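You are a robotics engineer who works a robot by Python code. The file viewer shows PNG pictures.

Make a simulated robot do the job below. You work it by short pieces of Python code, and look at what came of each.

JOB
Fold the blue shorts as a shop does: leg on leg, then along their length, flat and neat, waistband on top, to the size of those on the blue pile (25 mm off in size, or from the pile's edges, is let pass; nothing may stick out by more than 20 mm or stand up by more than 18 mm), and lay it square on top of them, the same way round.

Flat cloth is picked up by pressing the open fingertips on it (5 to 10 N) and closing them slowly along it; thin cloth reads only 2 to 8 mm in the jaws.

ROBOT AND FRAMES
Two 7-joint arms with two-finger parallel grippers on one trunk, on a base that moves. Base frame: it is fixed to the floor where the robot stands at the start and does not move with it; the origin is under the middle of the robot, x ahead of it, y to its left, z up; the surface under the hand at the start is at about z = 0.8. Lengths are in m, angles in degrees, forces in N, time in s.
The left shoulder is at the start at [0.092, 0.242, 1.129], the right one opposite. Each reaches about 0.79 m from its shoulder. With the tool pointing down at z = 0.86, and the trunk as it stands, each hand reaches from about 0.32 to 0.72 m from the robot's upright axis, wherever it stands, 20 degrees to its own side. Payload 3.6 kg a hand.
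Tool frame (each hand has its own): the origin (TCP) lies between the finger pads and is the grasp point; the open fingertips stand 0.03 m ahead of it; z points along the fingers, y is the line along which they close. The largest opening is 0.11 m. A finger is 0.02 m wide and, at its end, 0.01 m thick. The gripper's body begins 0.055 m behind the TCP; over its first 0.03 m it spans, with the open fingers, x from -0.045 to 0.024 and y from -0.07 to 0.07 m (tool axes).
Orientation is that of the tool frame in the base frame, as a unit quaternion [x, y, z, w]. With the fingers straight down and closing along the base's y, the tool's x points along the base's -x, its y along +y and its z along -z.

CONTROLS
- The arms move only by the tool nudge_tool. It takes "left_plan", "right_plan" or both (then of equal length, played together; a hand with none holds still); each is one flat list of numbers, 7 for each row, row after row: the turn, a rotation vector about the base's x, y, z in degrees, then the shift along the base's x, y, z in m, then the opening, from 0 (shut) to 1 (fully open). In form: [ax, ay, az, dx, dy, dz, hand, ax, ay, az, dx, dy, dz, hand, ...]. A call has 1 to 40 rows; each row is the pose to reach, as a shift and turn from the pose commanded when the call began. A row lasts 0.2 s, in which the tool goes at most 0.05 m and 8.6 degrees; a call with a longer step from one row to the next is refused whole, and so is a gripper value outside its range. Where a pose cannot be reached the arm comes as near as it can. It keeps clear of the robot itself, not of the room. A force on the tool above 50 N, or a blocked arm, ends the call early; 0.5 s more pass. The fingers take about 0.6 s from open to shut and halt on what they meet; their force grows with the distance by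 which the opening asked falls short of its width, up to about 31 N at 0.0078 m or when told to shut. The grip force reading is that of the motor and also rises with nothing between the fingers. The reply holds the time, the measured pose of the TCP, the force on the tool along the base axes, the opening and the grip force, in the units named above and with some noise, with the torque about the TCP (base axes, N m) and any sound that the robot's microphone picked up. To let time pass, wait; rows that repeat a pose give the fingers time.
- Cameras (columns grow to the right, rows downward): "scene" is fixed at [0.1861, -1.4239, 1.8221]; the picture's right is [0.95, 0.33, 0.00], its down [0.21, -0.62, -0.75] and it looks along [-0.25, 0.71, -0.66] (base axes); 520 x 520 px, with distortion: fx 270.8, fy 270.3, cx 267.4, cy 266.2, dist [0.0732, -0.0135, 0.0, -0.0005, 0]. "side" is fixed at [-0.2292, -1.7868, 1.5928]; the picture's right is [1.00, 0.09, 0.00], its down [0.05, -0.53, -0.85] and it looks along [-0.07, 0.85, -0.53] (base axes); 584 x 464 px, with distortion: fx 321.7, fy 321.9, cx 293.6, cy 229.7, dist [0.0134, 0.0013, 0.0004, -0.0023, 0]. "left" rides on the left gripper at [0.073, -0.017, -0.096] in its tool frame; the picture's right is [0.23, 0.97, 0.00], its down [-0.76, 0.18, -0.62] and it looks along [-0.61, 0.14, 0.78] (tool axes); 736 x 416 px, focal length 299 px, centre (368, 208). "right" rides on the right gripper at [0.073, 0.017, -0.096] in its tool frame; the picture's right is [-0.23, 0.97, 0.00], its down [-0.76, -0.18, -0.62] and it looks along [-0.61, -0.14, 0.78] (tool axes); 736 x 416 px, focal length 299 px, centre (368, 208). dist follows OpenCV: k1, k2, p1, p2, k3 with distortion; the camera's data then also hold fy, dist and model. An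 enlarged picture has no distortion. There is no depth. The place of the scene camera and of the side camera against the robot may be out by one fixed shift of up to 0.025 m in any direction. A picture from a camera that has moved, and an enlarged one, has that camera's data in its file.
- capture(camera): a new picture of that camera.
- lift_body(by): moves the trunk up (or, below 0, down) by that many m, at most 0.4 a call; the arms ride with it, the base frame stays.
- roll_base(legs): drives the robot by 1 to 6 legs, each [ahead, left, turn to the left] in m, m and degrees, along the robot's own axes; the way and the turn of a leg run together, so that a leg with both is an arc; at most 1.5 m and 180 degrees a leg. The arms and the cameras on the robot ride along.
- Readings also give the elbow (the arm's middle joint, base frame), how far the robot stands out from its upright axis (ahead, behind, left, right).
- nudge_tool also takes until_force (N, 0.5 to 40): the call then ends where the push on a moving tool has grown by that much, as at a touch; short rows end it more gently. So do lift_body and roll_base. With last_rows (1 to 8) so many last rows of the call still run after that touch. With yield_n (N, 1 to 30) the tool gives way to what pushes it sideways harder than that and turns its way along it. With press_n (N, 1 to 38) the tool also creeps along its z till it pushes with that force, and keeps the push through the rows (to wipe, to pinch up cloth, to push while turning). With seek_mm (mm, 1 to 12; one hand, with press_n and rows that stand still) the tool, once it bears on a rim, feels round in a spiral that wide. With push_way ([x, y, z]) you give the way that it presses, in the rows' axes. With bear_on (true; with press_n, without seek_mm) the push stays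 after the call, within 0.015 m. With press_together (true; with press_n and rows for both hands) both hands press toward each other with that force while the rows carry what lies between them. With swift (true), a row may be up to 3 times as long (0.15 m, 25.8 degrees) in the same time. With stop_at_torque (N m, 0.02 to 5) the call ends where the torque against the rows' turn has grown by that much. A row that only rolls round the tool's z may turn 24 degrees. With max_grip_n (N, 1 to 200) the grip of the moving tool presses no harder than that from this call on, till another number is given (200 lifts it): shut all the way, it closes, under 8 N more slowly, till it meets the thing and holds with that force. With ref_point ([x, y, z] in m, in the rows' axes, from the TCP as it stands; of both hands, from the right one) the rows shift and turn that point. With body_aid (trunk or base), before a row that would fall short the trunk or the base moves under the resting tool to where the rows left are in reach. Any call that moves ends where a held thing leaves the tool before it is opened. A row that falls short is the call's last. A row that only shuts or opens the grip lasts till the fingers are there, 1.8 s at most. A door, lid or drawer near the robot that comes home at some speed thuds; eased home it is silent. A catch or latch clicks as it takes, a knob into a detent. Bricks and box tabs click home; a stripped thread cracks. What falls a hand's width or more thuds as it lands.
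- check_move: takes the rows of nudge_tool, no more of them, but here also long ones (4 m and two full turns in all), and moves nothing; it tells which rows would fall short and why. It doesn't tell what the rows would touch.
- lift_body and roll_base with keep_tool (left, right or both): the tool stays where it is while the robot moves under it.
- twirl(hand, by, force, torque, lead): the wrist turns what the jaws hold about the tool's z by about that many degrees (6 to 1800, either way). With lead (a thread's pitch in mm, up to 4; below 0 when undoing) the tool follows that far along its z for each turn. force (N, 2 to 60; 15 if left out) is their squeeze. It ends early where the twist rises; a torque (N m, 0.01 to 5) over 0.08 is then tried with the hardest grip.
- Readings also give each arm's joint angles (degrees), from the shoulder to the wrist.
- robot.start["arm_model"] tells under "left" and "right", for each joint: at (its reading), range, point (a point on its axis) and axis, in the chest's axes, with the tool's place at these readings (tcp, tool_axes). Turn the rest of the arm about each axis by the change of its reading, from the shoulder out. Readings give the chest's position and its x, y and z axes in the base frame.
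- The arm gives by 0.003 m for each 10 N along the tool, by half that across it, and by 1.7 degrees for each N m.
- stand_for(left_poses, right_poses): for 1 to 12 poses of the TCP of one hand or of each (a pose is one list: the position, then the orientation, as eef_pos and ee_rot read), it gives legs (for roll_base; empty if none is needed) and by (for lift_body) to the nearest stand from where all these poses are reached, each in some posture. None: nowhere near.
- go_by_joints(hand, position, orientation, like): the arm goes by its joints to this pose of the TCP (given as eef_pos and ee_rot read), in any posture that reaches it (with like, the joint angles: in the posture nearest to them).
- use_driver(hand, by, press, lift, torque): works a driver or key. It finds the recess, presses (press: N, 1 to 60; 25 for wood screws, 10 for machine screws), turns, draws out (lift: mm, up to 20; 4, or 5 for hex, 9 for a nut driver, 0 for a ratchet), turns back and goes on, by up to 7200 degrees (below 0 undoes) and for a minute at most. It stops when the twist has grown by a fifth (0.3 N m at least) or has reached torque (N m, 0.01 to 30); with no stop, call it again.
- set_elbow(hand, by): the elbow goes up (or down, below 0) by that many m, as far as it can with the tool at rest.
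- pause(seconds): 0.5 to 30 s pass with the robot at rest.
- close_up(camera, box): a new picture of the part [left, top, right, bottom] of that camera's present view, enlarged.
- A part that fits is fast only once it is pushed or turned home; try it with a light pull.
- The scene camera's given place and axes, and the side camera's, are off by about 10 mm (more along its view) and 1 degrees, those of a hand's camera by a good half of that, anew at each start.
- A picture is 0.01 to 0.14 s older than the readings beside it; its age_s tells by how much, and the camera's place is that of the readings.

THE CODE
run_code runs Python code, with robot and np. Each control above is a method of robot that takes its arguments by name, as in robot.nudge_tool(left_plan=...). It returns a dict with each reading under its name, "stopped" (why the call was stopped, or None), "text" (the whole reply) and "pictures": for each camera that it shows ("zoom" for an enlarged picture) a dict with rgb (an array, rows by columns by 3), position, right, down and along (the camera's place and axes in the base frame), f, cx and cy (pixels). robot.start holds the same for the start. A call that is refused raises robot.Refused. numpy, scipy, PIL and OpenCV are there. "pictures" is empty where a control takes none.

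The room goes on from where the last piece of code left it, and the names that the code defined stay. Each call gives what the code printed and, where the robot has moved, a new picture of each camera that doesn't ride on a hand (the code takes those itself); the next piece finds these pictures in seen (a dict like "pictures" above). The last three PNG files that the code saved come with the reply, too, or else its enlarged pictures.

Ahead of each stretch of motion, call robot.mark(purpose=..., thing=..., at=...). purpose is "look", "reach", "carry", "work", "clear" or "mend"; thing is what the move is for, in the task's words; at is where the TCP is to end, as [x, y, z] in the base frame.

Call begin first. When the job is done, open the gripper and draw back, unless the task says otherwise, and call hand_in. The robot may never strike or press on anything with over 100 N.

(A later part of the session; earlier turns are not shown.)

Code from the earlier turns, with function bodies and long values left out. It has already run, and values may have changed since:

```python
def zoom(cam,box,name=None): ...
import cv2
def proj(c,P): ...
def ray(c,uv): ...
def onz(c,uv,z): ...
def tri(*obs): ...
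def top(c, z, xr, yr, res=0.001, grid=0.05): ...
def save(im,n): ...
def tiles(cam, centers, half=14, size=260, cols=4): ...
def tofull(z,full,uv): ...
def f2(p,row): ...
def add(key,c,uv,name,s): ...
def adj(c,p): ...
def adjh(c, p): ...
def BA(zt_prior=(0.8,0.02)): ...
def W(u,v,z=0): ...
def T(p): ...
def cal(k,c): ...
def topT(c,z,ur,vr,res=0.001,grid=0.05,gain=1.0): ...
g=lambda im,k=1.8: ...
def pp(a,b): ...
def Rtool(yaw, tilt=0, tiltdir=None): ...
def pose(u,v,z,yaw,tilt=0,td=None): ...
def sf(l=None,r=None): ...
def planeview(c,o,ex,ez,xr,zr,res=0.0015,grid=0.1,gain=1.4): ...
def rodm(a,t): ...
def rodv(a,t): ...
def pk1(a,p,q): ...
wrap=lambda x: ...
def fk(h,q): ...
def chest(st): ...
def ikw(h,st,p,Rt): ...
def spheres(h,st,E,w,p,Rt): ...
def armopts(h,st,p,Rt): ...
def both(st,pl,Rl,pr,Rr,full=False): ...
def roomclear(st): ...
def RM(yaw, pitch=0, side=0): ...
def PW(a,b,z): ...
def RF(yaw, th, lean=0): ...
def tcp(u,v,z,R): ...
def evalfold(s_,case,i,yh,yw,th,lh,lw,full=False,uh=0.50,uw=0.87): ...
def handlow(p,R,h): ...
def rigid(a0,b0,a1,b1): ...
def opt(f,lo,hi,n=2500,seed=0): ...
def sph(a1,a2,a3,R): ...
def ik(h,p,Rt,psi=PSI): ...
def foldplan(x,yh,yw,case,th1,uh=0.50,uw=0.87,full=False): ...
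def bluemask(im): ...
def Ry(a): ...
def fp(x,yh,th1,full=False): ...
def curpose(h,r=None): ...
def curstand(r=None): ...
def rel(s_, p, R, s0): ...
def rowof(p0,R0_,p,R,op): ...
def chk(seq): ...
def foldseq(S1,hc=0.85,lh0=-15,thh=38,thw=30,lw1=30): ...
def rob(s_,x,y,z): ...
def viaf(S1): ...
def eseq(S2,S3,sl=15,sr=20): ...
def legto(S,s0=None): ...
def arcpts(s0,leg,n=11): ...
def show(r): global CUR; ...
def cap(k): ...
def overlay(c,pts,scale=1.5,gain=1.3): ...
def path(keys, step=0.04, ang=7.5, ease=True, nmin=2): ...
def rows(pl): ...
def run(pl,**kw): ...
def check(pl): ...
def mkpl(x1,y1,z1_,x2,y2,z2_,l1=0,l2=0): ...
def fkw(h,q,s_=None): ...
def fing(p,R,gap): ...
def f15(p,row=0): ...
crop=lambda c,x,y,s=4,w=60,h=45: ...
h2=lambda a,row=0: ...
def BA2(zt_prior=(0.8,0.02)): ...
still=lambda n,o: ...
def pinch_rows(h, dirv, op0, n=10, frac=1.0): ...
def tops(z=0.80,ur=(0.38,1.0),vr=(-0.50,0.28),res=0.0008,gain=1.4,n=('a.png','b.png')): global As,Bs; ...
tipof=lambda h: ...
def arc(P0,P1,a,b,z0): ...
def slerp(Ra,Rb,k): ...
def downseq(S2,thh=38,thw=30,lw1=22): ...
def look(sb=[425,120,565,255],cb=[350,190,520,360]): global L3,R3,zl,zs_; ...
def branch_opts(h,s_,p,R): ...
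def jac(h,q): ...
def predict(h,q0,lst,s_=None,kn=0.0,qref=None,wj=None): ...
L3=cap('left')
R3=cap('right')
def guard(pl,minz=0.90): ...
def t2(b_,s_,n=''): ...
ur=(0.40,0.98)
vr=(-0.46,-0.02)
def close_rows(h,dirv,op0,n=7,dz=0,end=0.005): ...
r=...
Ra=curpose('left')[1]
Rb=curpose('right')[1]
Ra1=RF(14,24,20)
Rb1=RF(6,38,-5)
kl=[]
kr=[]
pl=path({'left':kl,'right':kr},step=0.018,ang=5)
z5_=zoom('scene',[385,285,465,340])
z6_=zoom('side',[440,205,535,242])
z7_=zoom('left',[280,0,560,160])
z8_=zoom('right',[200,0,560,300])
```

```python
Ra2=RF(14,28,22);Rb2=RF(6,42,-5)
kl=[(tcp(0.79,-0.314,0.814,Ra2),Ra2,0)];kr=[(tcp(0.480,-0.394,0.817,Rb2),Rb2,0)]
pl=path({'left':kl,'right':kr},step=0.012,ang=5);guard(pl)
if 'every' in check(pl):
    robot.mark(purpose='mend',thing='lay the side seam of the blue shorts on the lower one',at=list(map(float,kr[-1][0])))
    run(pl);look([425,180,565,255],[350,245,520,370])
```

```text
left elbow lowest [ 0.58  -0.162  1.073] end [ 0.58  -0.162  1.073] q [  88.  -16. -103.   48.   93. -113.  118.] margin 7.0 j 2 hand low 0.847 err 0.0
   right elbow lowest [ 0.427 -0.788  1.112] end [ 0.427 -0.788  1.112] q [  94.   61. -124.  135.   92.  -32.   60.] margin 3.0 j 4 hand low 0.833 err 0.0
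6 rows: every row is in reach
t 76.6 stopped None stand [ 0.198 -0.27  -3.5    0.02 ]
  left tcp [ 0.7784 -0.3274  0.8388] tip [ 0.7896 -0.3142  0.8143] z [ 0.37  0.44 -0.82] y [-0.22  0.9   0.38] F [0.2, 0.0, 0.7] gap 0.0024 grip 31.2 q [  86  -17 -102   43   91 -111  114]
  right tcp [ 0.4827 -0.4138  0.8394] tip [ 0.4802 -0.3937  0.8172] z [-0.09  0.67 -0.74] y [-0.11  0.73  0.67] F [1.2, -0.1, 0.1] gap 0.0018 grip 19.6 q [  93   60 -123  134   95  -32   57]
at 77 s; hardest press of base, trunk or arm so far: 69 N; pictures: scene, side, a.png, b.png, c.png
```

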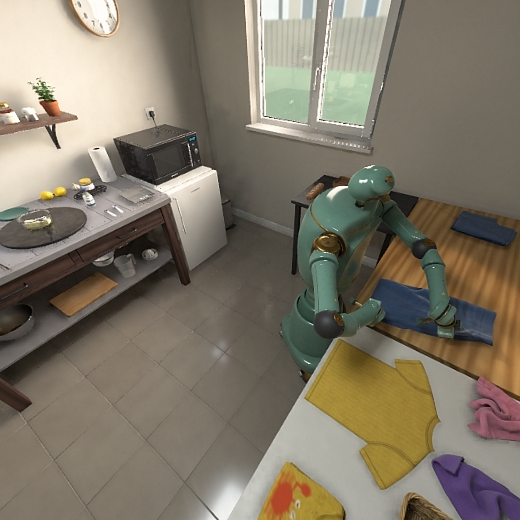

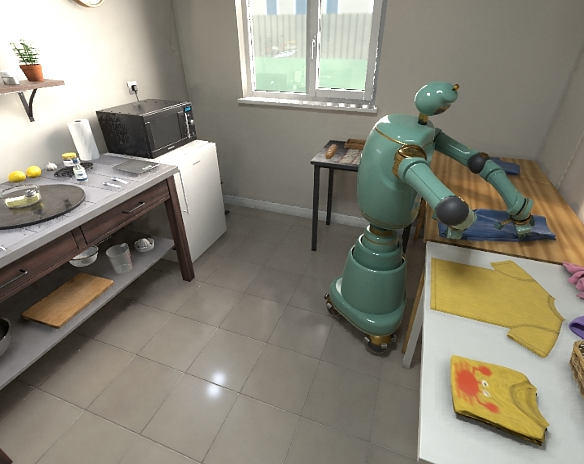

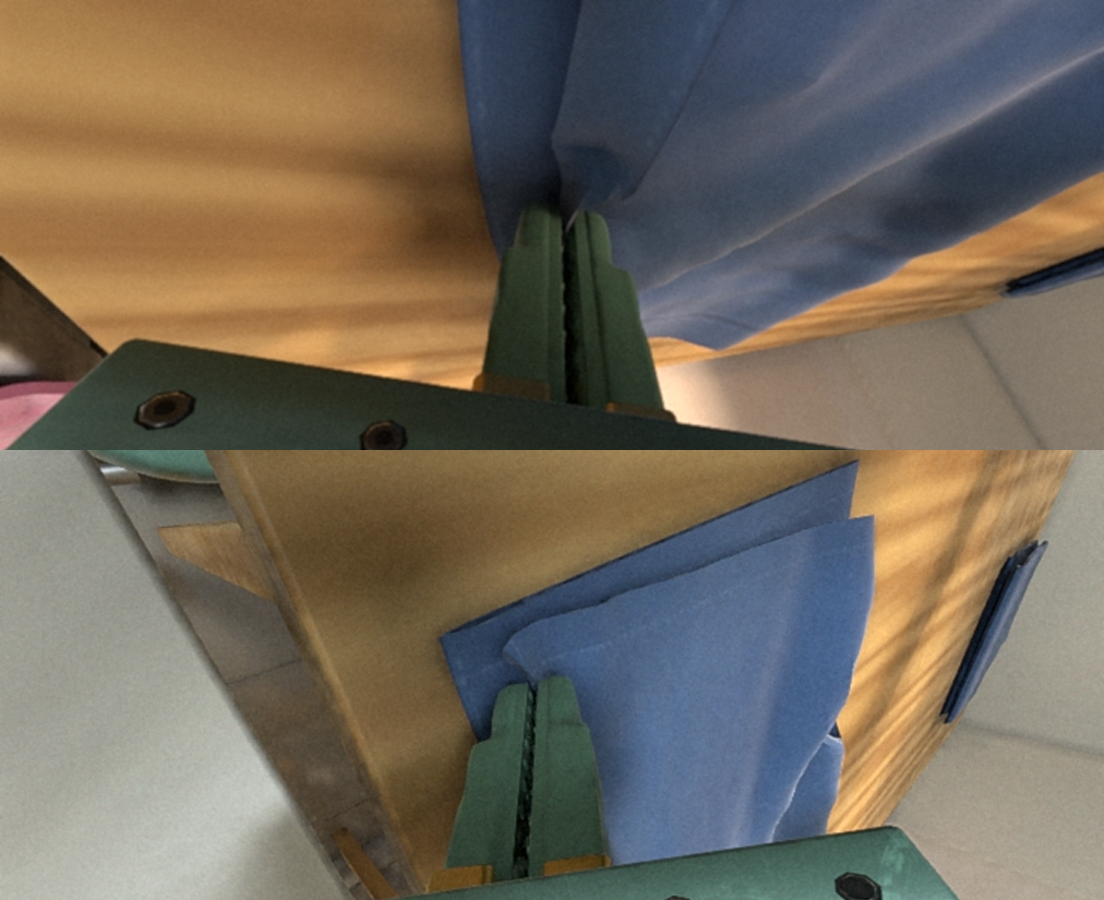

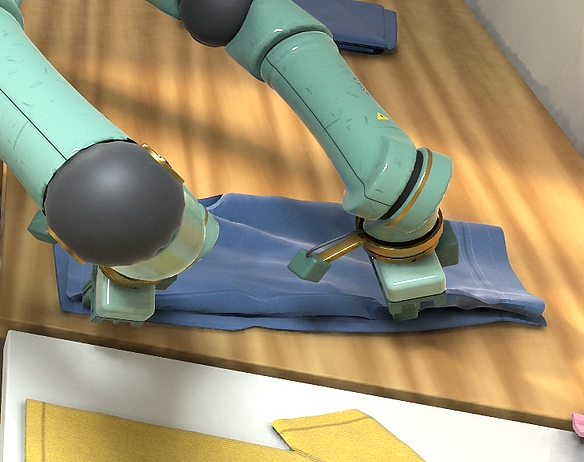

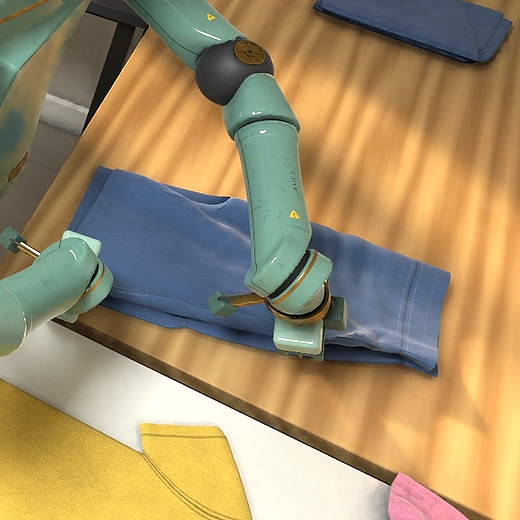

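```python
pL,RL=curpose('left');pR,RR=curpose('right')
o1=0.13;sh=(o1*0.11-0.002)/2
Rs=RF(95,0);Rt_=RF(-75,0)
kl=[(pL+RL[:,1]*sh,RL,o1),(pL+RL[:,1]*sh+W(-0.004,-0.022,0.003),RL,o1),(pL+W(-0.005,-0.02,0.05),slerp(RL,Rt_,0.15),0.3),(tcp(0.79,-0.27,0.915,slerp(RL,Rt_,0.6)),slerp(RL,Rt_,0.6),0.6),(tcp(0.80,-0.21,0.90,Rt_),Rt_,0.8)]
kr=[(pR+RR[:,1]*sh,RR,o1),(pR+RR[:,1]*sh+W(0,-0.03,0.002),RR,o1),(pR+W(0.02,-0.03,0.04),slerp(RR,Rs,0.12),0.3),(tcp(0.56,-0.35,0.905,slerp(RR,Rs,0.6)),slerp(RR,Rs,0.6),0.6),(tcp(0.605,-0.29,0.90,Rs),Rs,0.8)]
pl=path({'left':kl,'right':kr},step=0.03)
pl={h:[(curpose(h)[0]+curpose(h)[1][:,1]*sh,curpose(h)[1],o1)]*2+[(p,R,max(o,o1)) for p,R,o in pl[h][1:]] for h in pl}
guard(pl);print(both(curstand(),*kl[-1][:2],*kr[-1][:2],True)[:4])
if 'every' in check(pl):
    robot.mark(purpose='clear',thing='the blue shorts',at=list(map(float,kr[-1][0])))
    run(pl);look([425,180,565,255],[350,245,520,370])
```

```text
left elbow lowest [ 0.583 -0.155  1.074] end [0.61  0.006 1.091] q [  89.   16.  -74.   69.  115. -120.   20.] margin 4.0 j 2 hand low 0.849 err 0.0
   right elbow lowest [ 0.429 -0.787  1.111] end [ 0.577 -0.561  1.217] q [ 116.   10. -110.  108.  123.  -82.   19.] margin 8.0 j 4 hand low 0.837 err 0.0
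(np.float64(0.05468541631150781), np.float64(0.07611886129202228), np.float64(0.09049911899697471), np.float64(0.05468541631150781))
18 rows: every row is in reach
t 80.6 stopped None stand [ 0.198 -0.27  -3.5    0.02 ]
  left tcp [ 0.7998 -0.2099  0.9299] tip [ 0.7997 -0.2099  0.8999] z [-0. -0. -1.] y [ 0.97  0.26 -0.  ] F [-0.4, -0.1, 0.2] gap 0.0864 grip 0.0 q [  89   15  -75   66  115 -119   17]
  right tcp [ 0.6053 -0.2902  0.9299] tip [ 0.6053 -0.2902  0.8999] z [ 0.  0. -1.] y [-1.   -0.09  0.  ] F [0.8, 0.0, -0.3] gap 0.0868 grip 0.0 q [ 114   10 -109  105  123  -83   17]
at 81 s; hardest press of base, trunk or arm so far: 69 N; pictures: scene, side, a.png, b.png, c.png
```

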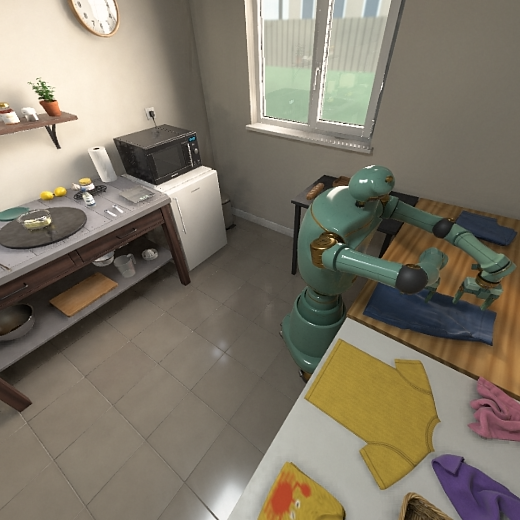

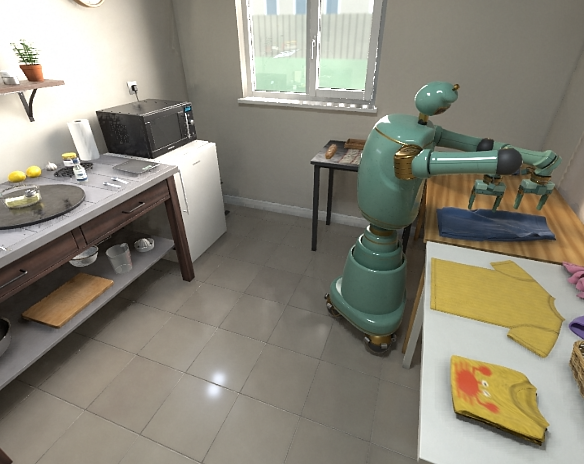

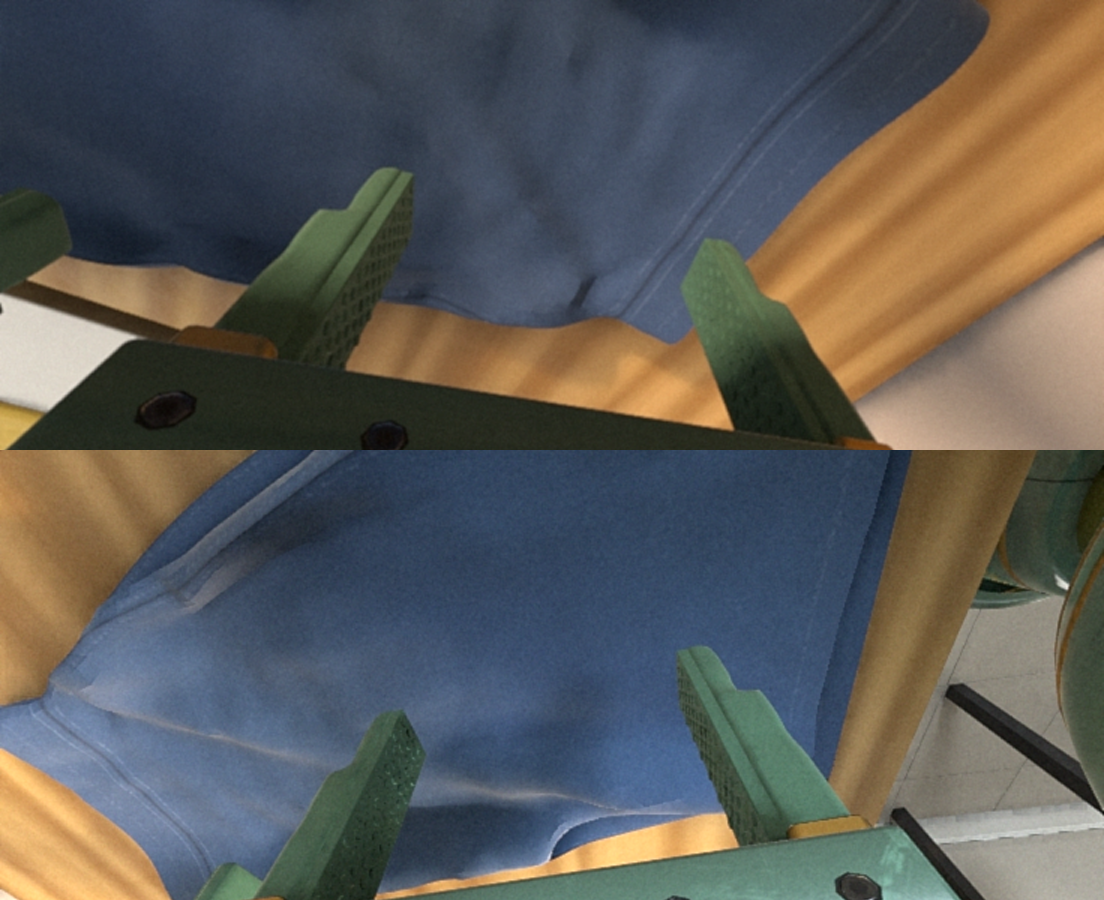

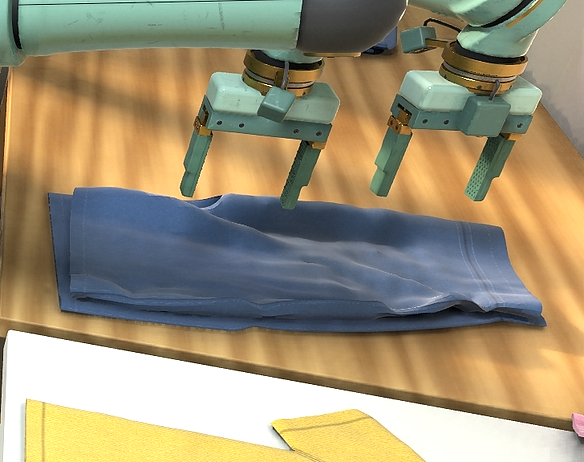

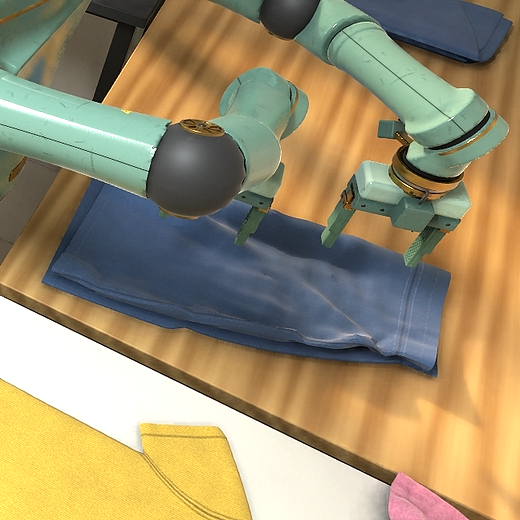

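```python
Bz=zoom('side',[432,200,562,248]);Az=zoom('scene',[358,268,503,352])
save(np.hstack([topT(cal('side',Bz),0.807,ur,vr,0.0008,gain=1.5),topT(cal('scene',Az),0.807,ur,vr,0.0008,gain=1.7)]),'a.png')
save(np.hstack([topT(cal('right',R3),0.807,ur,vr,0.0008,gain=1.4),topT(cal('left',L3),0.807,ur,vr,0.0008,gain=1.9)]),'b.png')
z1_=zoom('side',[432,215,497,248]);z2_=zoom('side',[495,215,560,248]);z5_=zoom('scene',[360,300,430,340]);z6_=zoom('scene',[425,310,498,352])
save(np.vstack([np.hstack([g(z1_['rgb'],1.6)[80:380],g(z2_['rgb'],1.6)[80:380]]),np.pad(np.hstack([g(z5_['rgb'],2)[60:460],g(z6_['rgb'],2)[60:460]]),((0,0),(0,128),(0,0)))]),'c.png')
```

```text
at 81 s; hardest press of base, trunk or arm so far: 69 N; pictures: a.png, b.png, c.png
```

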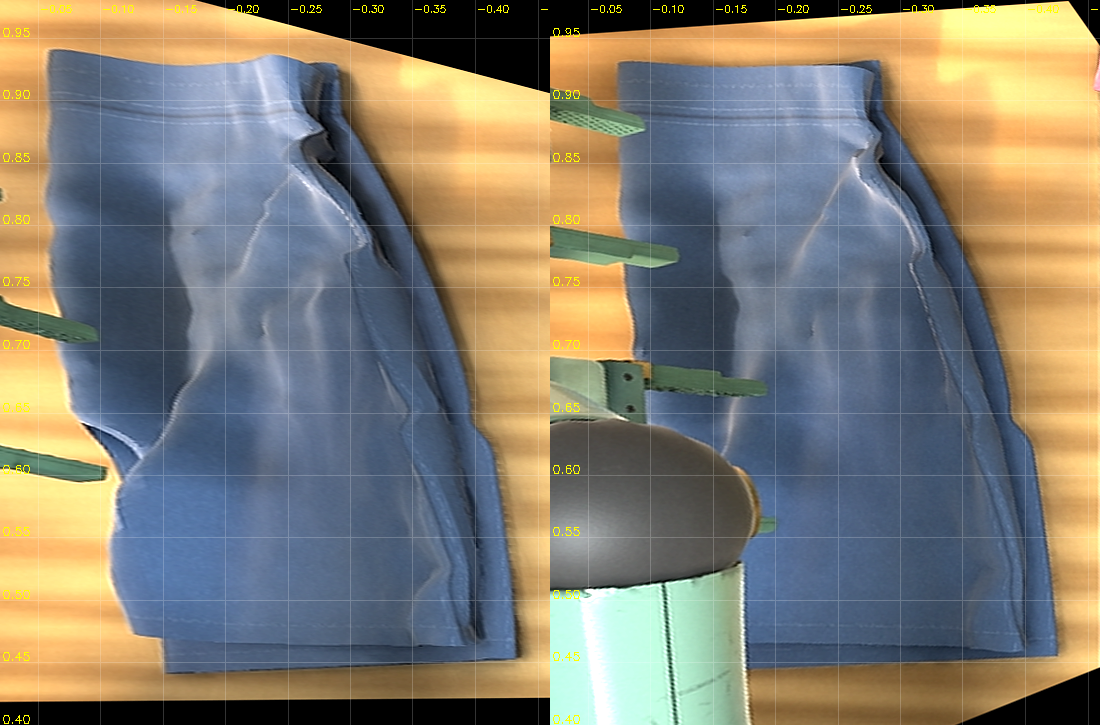

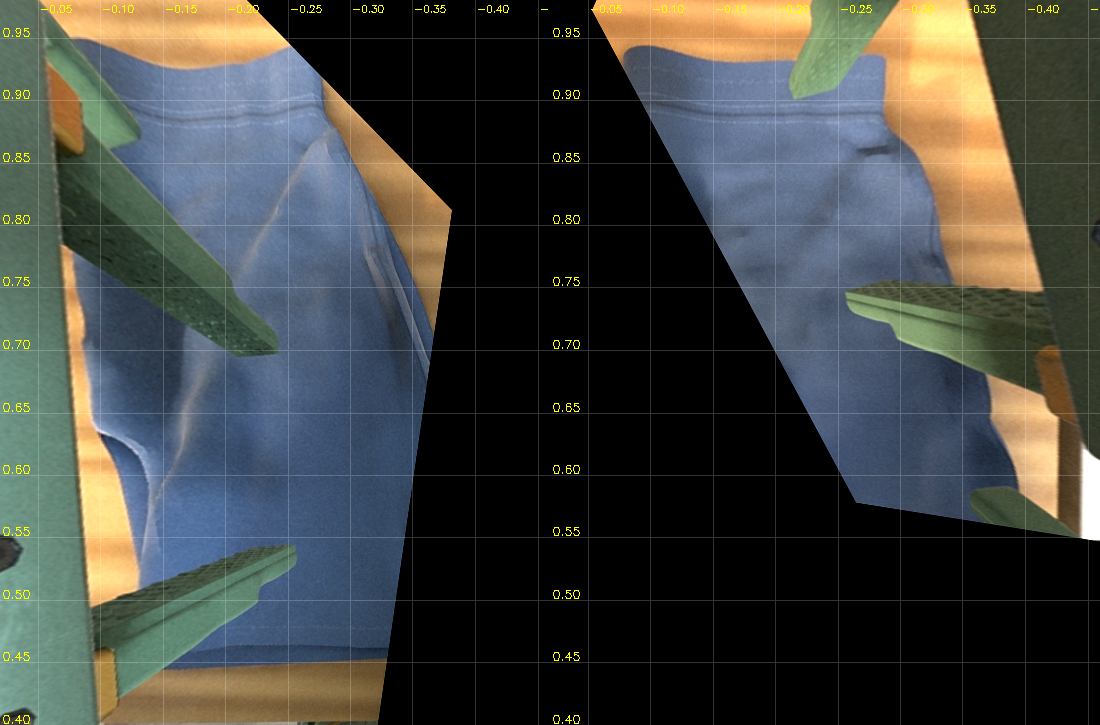

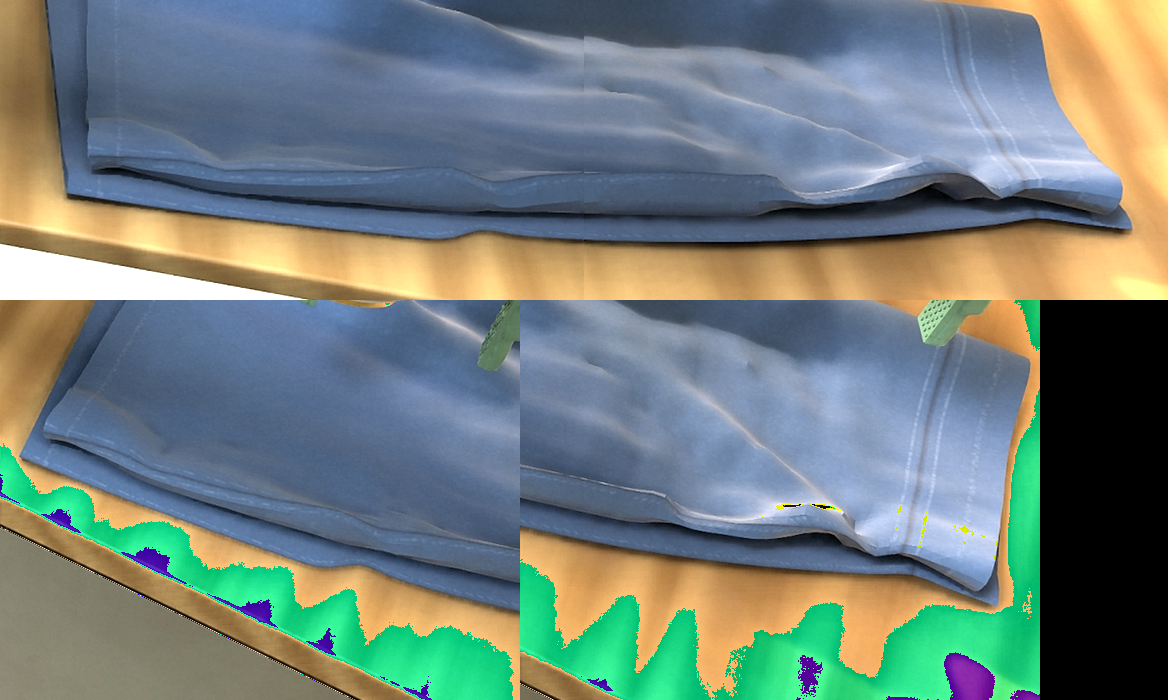

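```python
g=lambda im,k=1.8:np.clip(im.astype(float)*k,0,255).astype('u1')
Rs=RF(103,0);RE_L=RF(-87,0);RE_R=RF(93,0);OE=0.07/0.11
kr=[(tcp(0.64,-0.29,0.85,Rs),Rs,0.8),(tcp(0.652,-0.300,0.812,Rs),Rs,0.8)]
kl=[(tcp(0.75,-0.13,0.90,slerp(Rt_,RE_L,.5)),slerp(Rt_,RE_L,.5),0.7),(tcp(0.657,-0.105,0.89,RE_L),RE_L,OE)]
pl=path({'left':kl,'right':kr},step=0.03)
pl2=path({'right':[(tcp(0.652,-0.300,0.812,Rs),Rs,0.8)]},step=0.03)
stroke=[(tcp(0.652+0.022*k,-0.300-0.098*k,0.812-0.003*k,Rs),Rs,0.8) for k in np.linspace(0,1,9)[1:]]+[(tcp(0.675,-0.402,0.825,Rs),Rs,0.8),(tcp(0.672,-0.385,0.855,RF(99,0)),RF(99,0),0.72),(tcp(0.668,-0.355,0.875,RF(95,0)),RF(95,0),OE),(tcp(0.667,-0.338,0.878,RE_R),RE_R,OE)]
pl={'right':pl['right']+stroke,'left':pl['left']+[pl['left'][-1]]*len(stroke)}
guard(pl)
if 'every' in check(pl):
    robot.mark(purpose='mend',thing='smooth the side seam of the blue shorts',at=list(map(float,stroke[7][0])))
    run(pl);look([425,180,565,255],[350,245,520,370])
    z1_=zoom('side',[432,215,497,248]);z2_=zoom('side',[495,215,560,248]);save(np.hstack([g(z1_['rgb'],1.6)[80:380],g(z2_['rgb'],1.6)[80:380]]),'b.png')
```

```text
right elbow lowest [ 0.585 -0.56   1.14 ] end [ 0.575 -0.597  1.19 ] q [ 111.   16. -111.   99.  121.  -84.    8.] margin 32.0 j 2 hand low 0.894 err 0.0
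   left elbow lowest [0.542 0.159 1.084] end [0.542 0.159 1.084] q [  84.   47.  -76.  117.  120. -119.   25.] margin 27.0 j 4 hand low 0.975 err 0.0
20 rows: every row is in reach
t 84.9 stopped None stand [ 0.198 -0.27  -3.5    0.021]
  left tcp [ 0.6572 -0.105   0.9203] tip [ 0.6572 -0.105   0.8903] z [ 0.  0. -1.] y [1.   0.06 0.  ] F [0.0, 0.0, 0.2] gap 0.0693 grip 0.1 q [  84   46  -77  115  119 -118   24]
  right tcp [ 0.6669 -0.3374  0.9082] tip [ 0.667  -0.3376  0.8782] z [ 0. -0. -1.] y [-1.   -0.05 -0.  ] F [0.4, 0.3, -0.3] gap 0.0696 grip 0.1 q [ 110   15 -112   96  122  -83    6]
at 85 s; hardest press of base, trunk or arm so far: 69 N; pictures: scene, side, a.png, c.png, b.png
```

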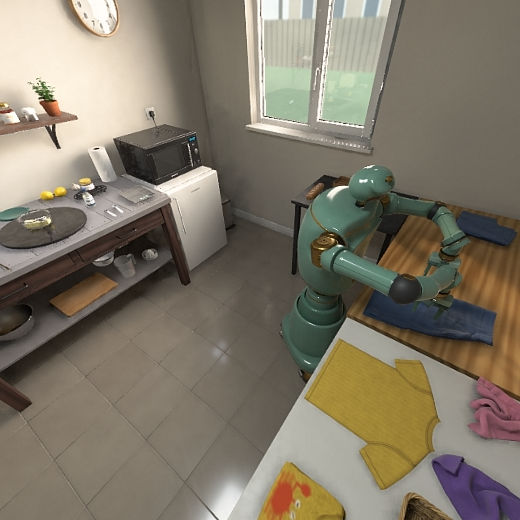

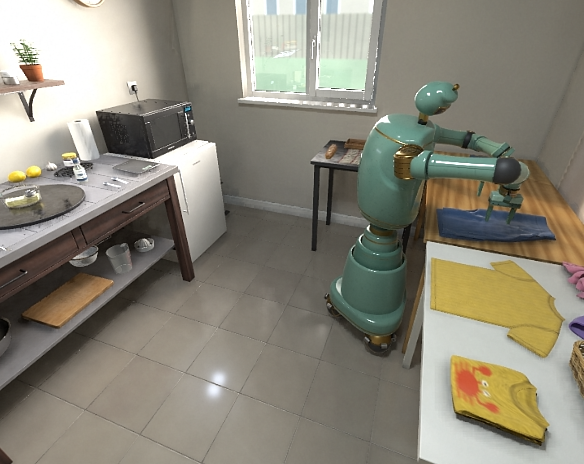

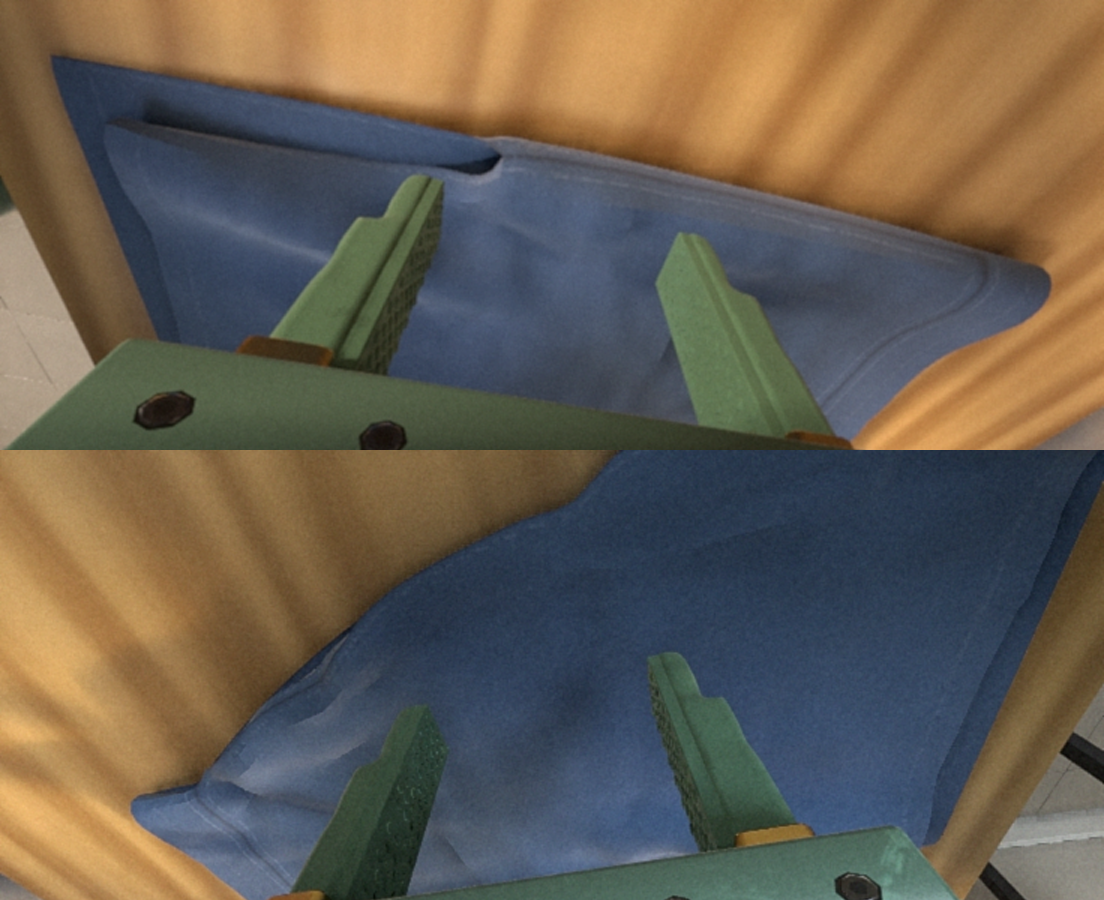

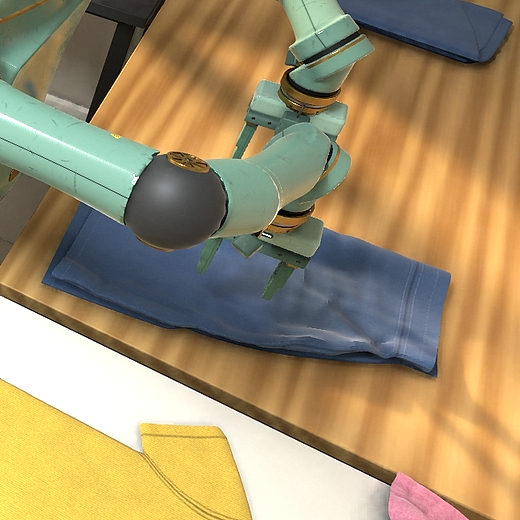

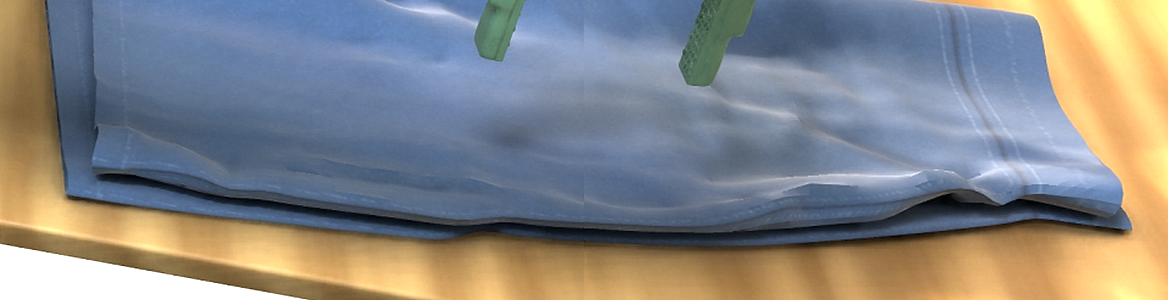

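```python
def press_at(h,u,v,R,op,f=10,ztouch=0.806,via=None,up=0.04,dwell=3):
    ks=(via or [])+[(tcp(u,v,ztouch+0.035,R),R,op),(tcp(u,v,ztouch+0.002,R),R,op)]
    pl=path({h:ks},step=0.035);guard(pl)
    if 'every' not in check(pl): raise RuntimeError('reach')
    run(pl)
    r=robot.nudge_tool(**{h+'_plan':still(dwell,op)},press_n=f,push_way=[0,0,-1]);show(r)
Bz0=zoom('side',[495,200,560,248])
robot.mark(purpose='work',thing='press the centre fold of the blue shorts flat',at=list(map(float,tcp(0.865,-0.083,0.805,RE_L))))
press_at('left',0.865,-0.083,RE_L,0.75,f=12,ztouch=0.803,via=[(tcp(0.82,-0.088,0.875,RE_L),RE_L,0.75)])
La=cap('left');Bz1=zoom('side',[495,200,560,248])
pl=path({'left':[(tcp(0.862,-0.083,0.84,RE_L),RE_L,0.75),(tcp(0.80,-0.087,0.865,RE_L),RE_L,0.75)]},step=0.035);run(pl)
Lb=cap('left');Bz2=zoom('side',[495,200,560,248])
save(np.vstack([overlay(La,{},gain=1.7)[:450],overlay(Lb,{},gain=1.7)[:450]]),'a.png');save(np.vstack([g(x['rgb'],1.5)[40:400] for x in(Bz0,Bz1,Bz2)]),'b.png')
```

```text
left elbow lowest [0.597 0.022 1.053] end [0.597 0.022 1.053] q [  81.   19.  -68.   45.   99. -105.  -27.] margin 32.0 j 4 hand low 0.89 err 0.0
9 rows: every row is in reach
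t 87.1 stopped None stand [ 0.198 -0.27  -3.5    0.021]
  left tcp [ 0.8648 -0.083   0.8344] tip [ 0.8648 -0.0829  0.8044] z [ 0.  0. -1.] y [1.   0.05 0.  ] F [-0.2, -0.1, 0.7] gap 0.0815 grip 0.0 q [  81   16  -68   39   98 -103  -31]
  right tcp [ 0.6668 -0.3381  0.9079] tip [ 0.6669 -0.3381  0.8779] z [ 0. -0. -1.] y [-1.   -0.05 -0.  ] F [0.5, -0.1, -0.2] gap 0.0696 grip 0.0 q [ 110   15 -112   97  122  -83    6]
t 88.0 stopped None stand [ 0.198 -0.27  -3.5    0.021]
  left tcp [ 0.8654 -0.0831  0.8304] tip [ 0.8655 -0.0831  0.8004] z [ 0. -0. -1.] y [1.   0.05 0.  ] F [0.1, 0.3, 11.4] gap 0.0812 grip 0.1 q [  81   16  -68   37   97 -102  -32]
  right tcp [ 0.6658 -0.3386  0.9086] tip [ 0.6659 -0.3386  0.8786] z [ 0.  0. -1.] y [-1.   -0.05 -0.  ] F [0.5, -0.1, -0.4] gap 0.0696 grip 0.0 q [ 110   15 -112   96  122  -83    6]
t 89.5 stopped None stand [ 0.198 -0.27  -3.5    0.02 ]
  left tcp [ 0.8001 -0.0867  0.8901] tip [ 0.8    -0.0867  0.8601] z [-0.  0. -1.] y [ 1.    0.06 -0.  ] F [0.0, 0.2, 0.2] gap 0.0815 grip 0.1 q [  80   31  -68   75  110 -118   -5]
  right tcp [ 0.6666 -0.3378  0.9078] tip [ 0.6666 -0.3378  0.8778] z [ 0.  0. -1.] y [-1.   -0.05  0.  ] F [0.4, 0.0, -0.2] gap 0.0696 grip 0.0 q [ 110   15 -112   97  122  -83    6]
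at 89 s; hardest press of base, trunk or arm so far: 69 N; pictures: scene, side, a.png, b.png
```

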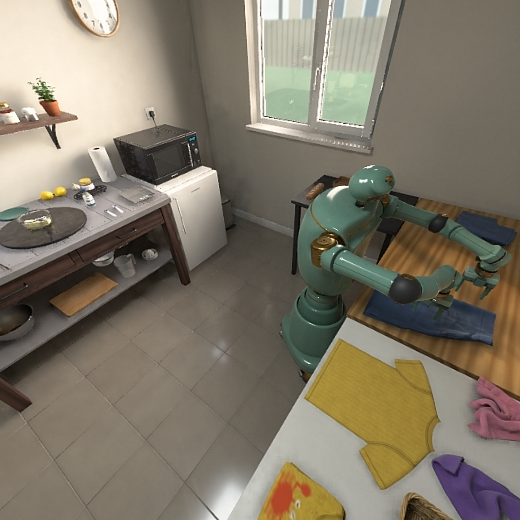

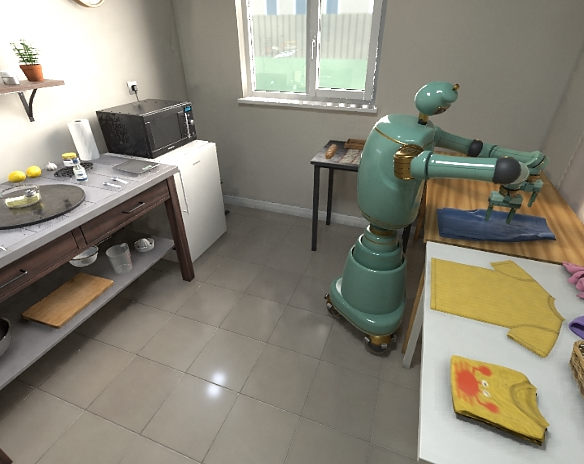

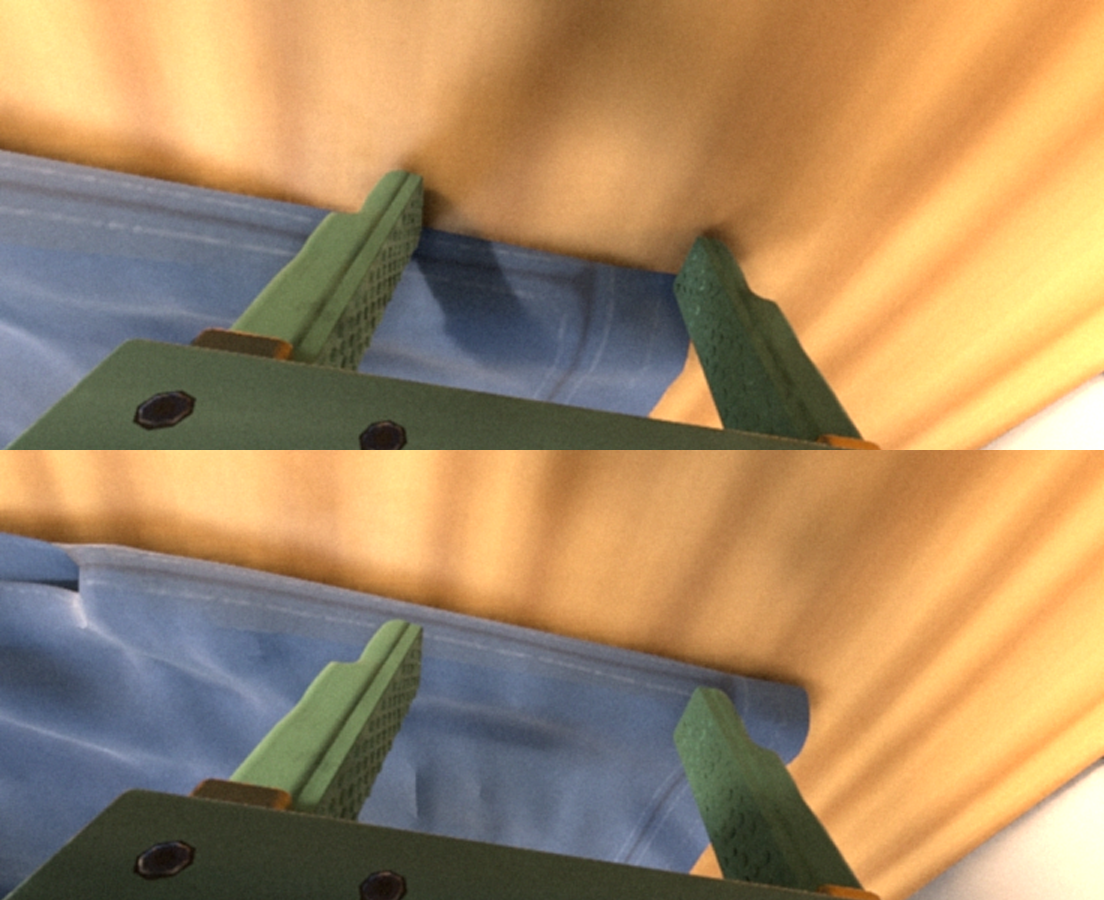

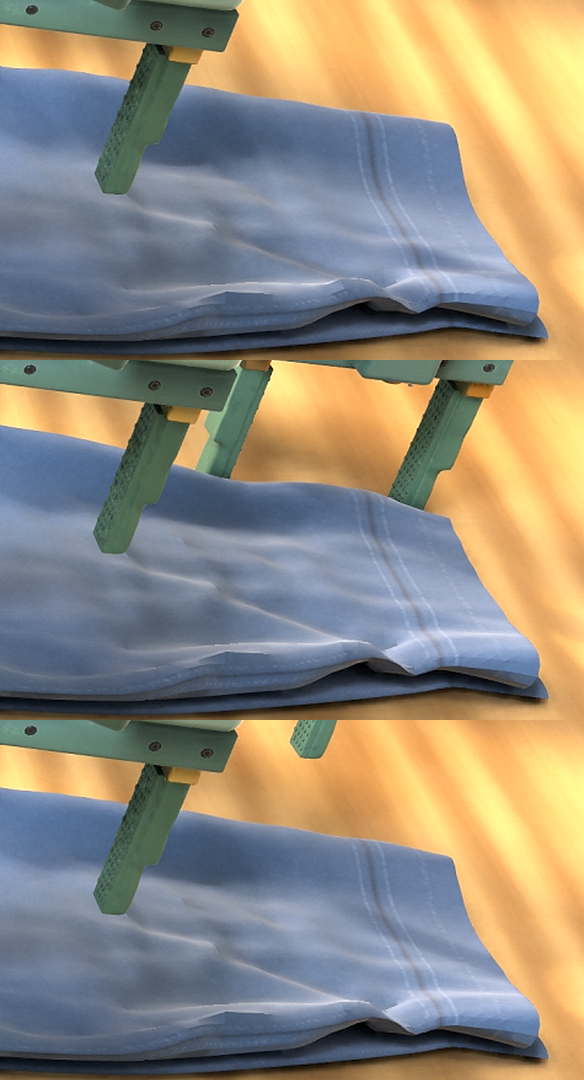

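```python
robot.mark(purpose='work',thing='press the centre fold of the blue shorts flat',at=list(map(float,tcp(0.865,-0.103,0.805,RE_L))))
press_at('left',0.865,-0.103,RE_L,0.75,f=12,ztouch=0.804)
La=cap('left');Bz1=zoom('side',[495,200,560,248])
pl=path({'left':[(tcp(0.864,-0.103,0.835,RE_L),RE_L,0.75),(tcp(0.83,-0.106,0.85,RE_L),RE_L,0.75)]},step=0.035);run(pl)
Lb=cap('left');Bz3=zoom('side',[495,200,560,248])
save(np.vstack([overlay(La,{},gain=1.7)[:450],overlay(Lb,{},gain=1.7)[:450]]),'a.png');save(np.vstack([g(x['rgb'],1.5)[40:400] for x in(Bz0,Bz1,Bz3)]),'b.png')
```

```text
left elbow lowest [0.599 0.008 1.052] end [0.599 0.008 1.052] q [  81.   16.  -67.   44.   97. -106.  -26.] margin 39.0 j 2 hand low 0.891 err 0.0
4 rows: every row is in reach
t 90.8 stopped None stand [ 0.198 -0.27  -3.5    0.021]
  left tcp [ 0.8644 -0.1039  0.8382] tip [ 0.8644 -0.1039  0.8082] z [ 0.  0. -1.] y [1.   0.04 0.  ] F [-0.2, -0.4, 3.6] gap 0.0812 grip 0.0 q [  81   13  -66   38   96 -105  -30]
  right tcp [ 0.6662 -0.338   0.9081] tip [ 0.6662 -0.338   0.8781] z [ 0.  0. -1.] y [-1.   -0.05 -0.  ] F [0.6, 0.1, 0.0] gap 0.0696 grip 0.1 q [ 110   15 -112   97  122  -83    6]
t 91.7 stopped None stand [ 0.198 -0.27  -3.5    0.021]
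  left tcp [ 0.8638 -0.1046  0.8334] tip [ 0.8637 -0.1047  0.8034] z [-0. -0. -1.] y [ 1.    0.05 -0.  ] F [-1.2, -1.7, 4.6] gap 0.0812 grip 0.0 q [  81   13  -66   37   96 -104  -30]
  right tcp [ 0.6664 -0.338   0.9078] tip [ 0.6665 -0.338   0.8778] z [ 0.  0. -1.] y [-1.   -0.05 -0.  ] F [0.4, 0.2, 0.0] gap 0.0696 grip 0.1 q [ 110   15 -112   97  122  -83    6]
t 93.0 stopped None stand [ 0.198 -0.27  -3.5    0.02 ]
  left tcp [ 0.8312 -0.104   0.8777] tip [ 0.8314 -0.1039  0.8477] z [ 0.01  0.01 -1.  ] y [1.   0.05 0.01] F [-0.2, 0.0, 0.0] gap 0.0815 grip 0.1 q [  80   23  -66   62  104 -116  -12]
  right tcp [ 0.6669 -0.3381  0.9076] tip [ 0.6669 -0.3381  0.8776] z [ 0.  0. -1.] y [-1.   -0.05  0.  ] F [0.7, 0.1, 0.0] gap 0.0696 grip 0.0 q [ 110   15 -112   97  122  -83    6]
at 93 s; hardest press of base, trunk or arm so far: 69 N; pictures: scene, side, a.png, b.png
```

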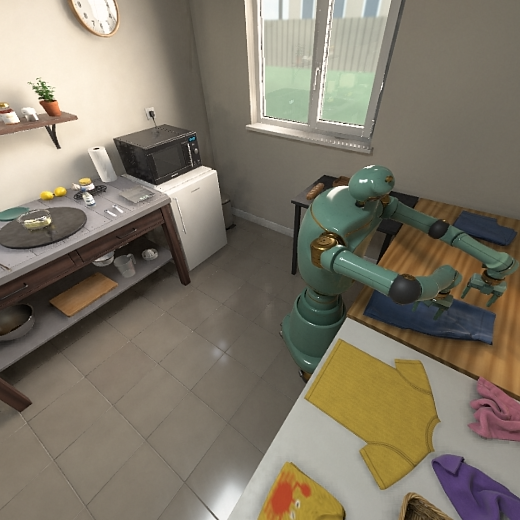

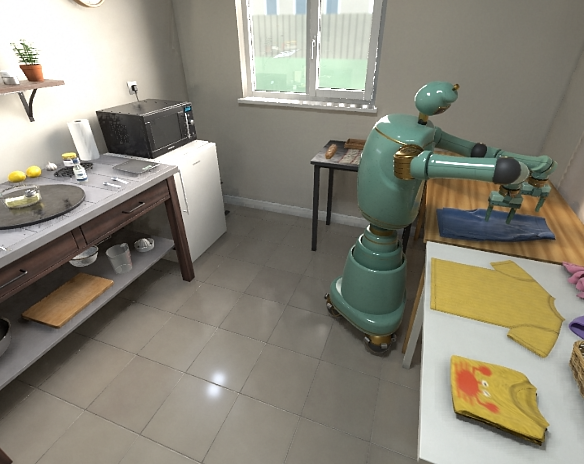

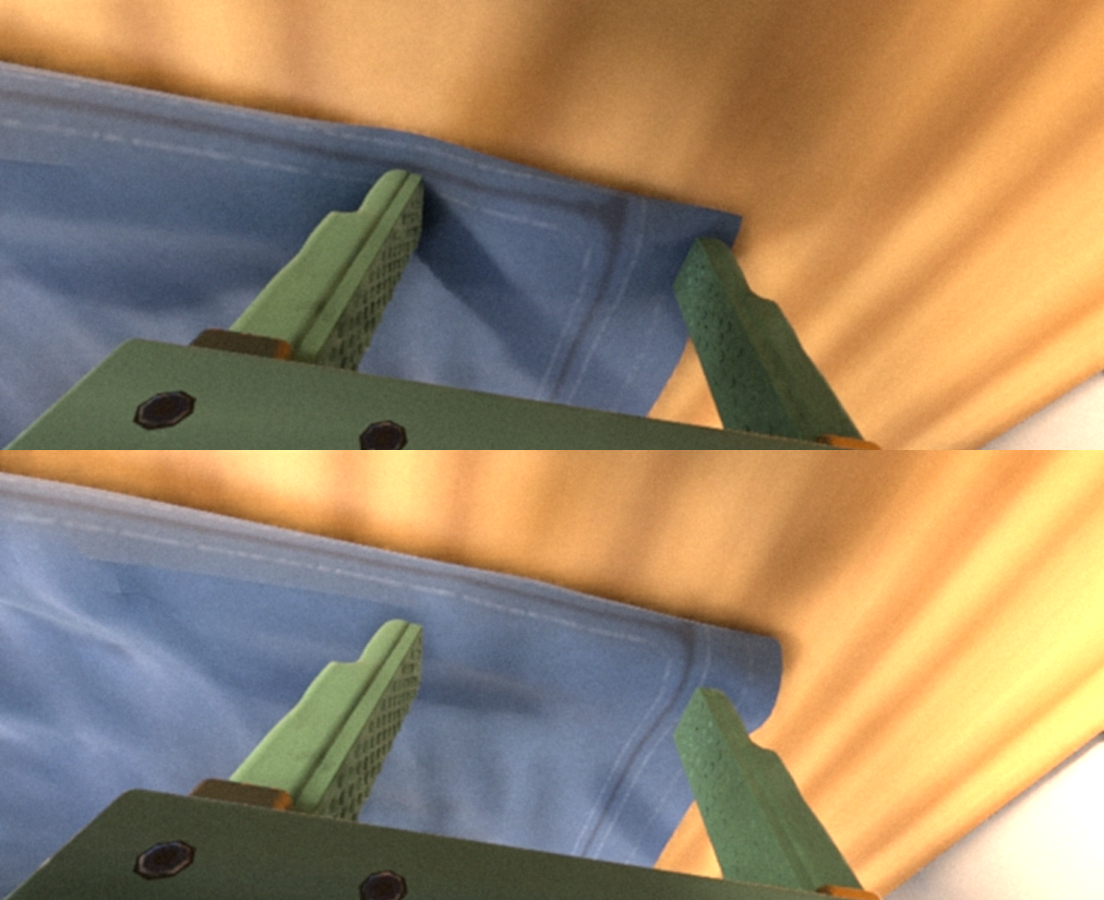

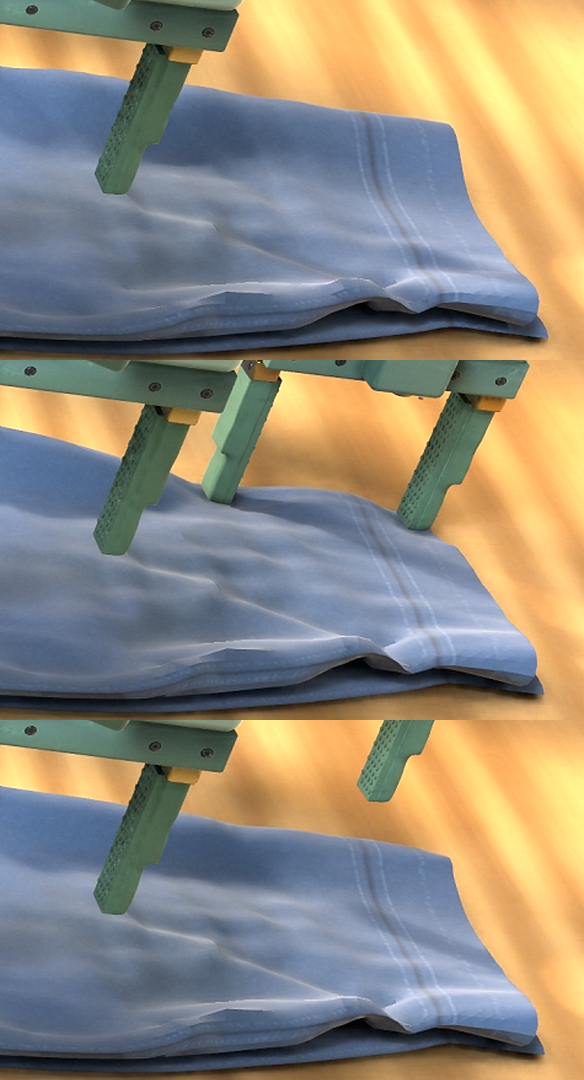

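```python
Bz=zoom('side',[432,200,562,248]);Az=zoom('scene',[358,268,503,352]);R3=cap('right')
save(np.hstack([topT(cal('side',Bz),0.803,ur,vr,0.0008,gain=1.5),topT(cal('scene',Az),0.803,ur,vr,0.0008,gain=1.7)]),'a.png')
save(np.hstack([topT(cal('right',R3),0.803,ur,vr,0.0008,gain=1.5),topT(cal('left',L3),0.803,ur,vr,0.0008,gain=1.9)]),'b.png')
```

```text
at 93 s; hardest press of base, trunk or arm so far: 69 N; pictures: a.png, b.png
```

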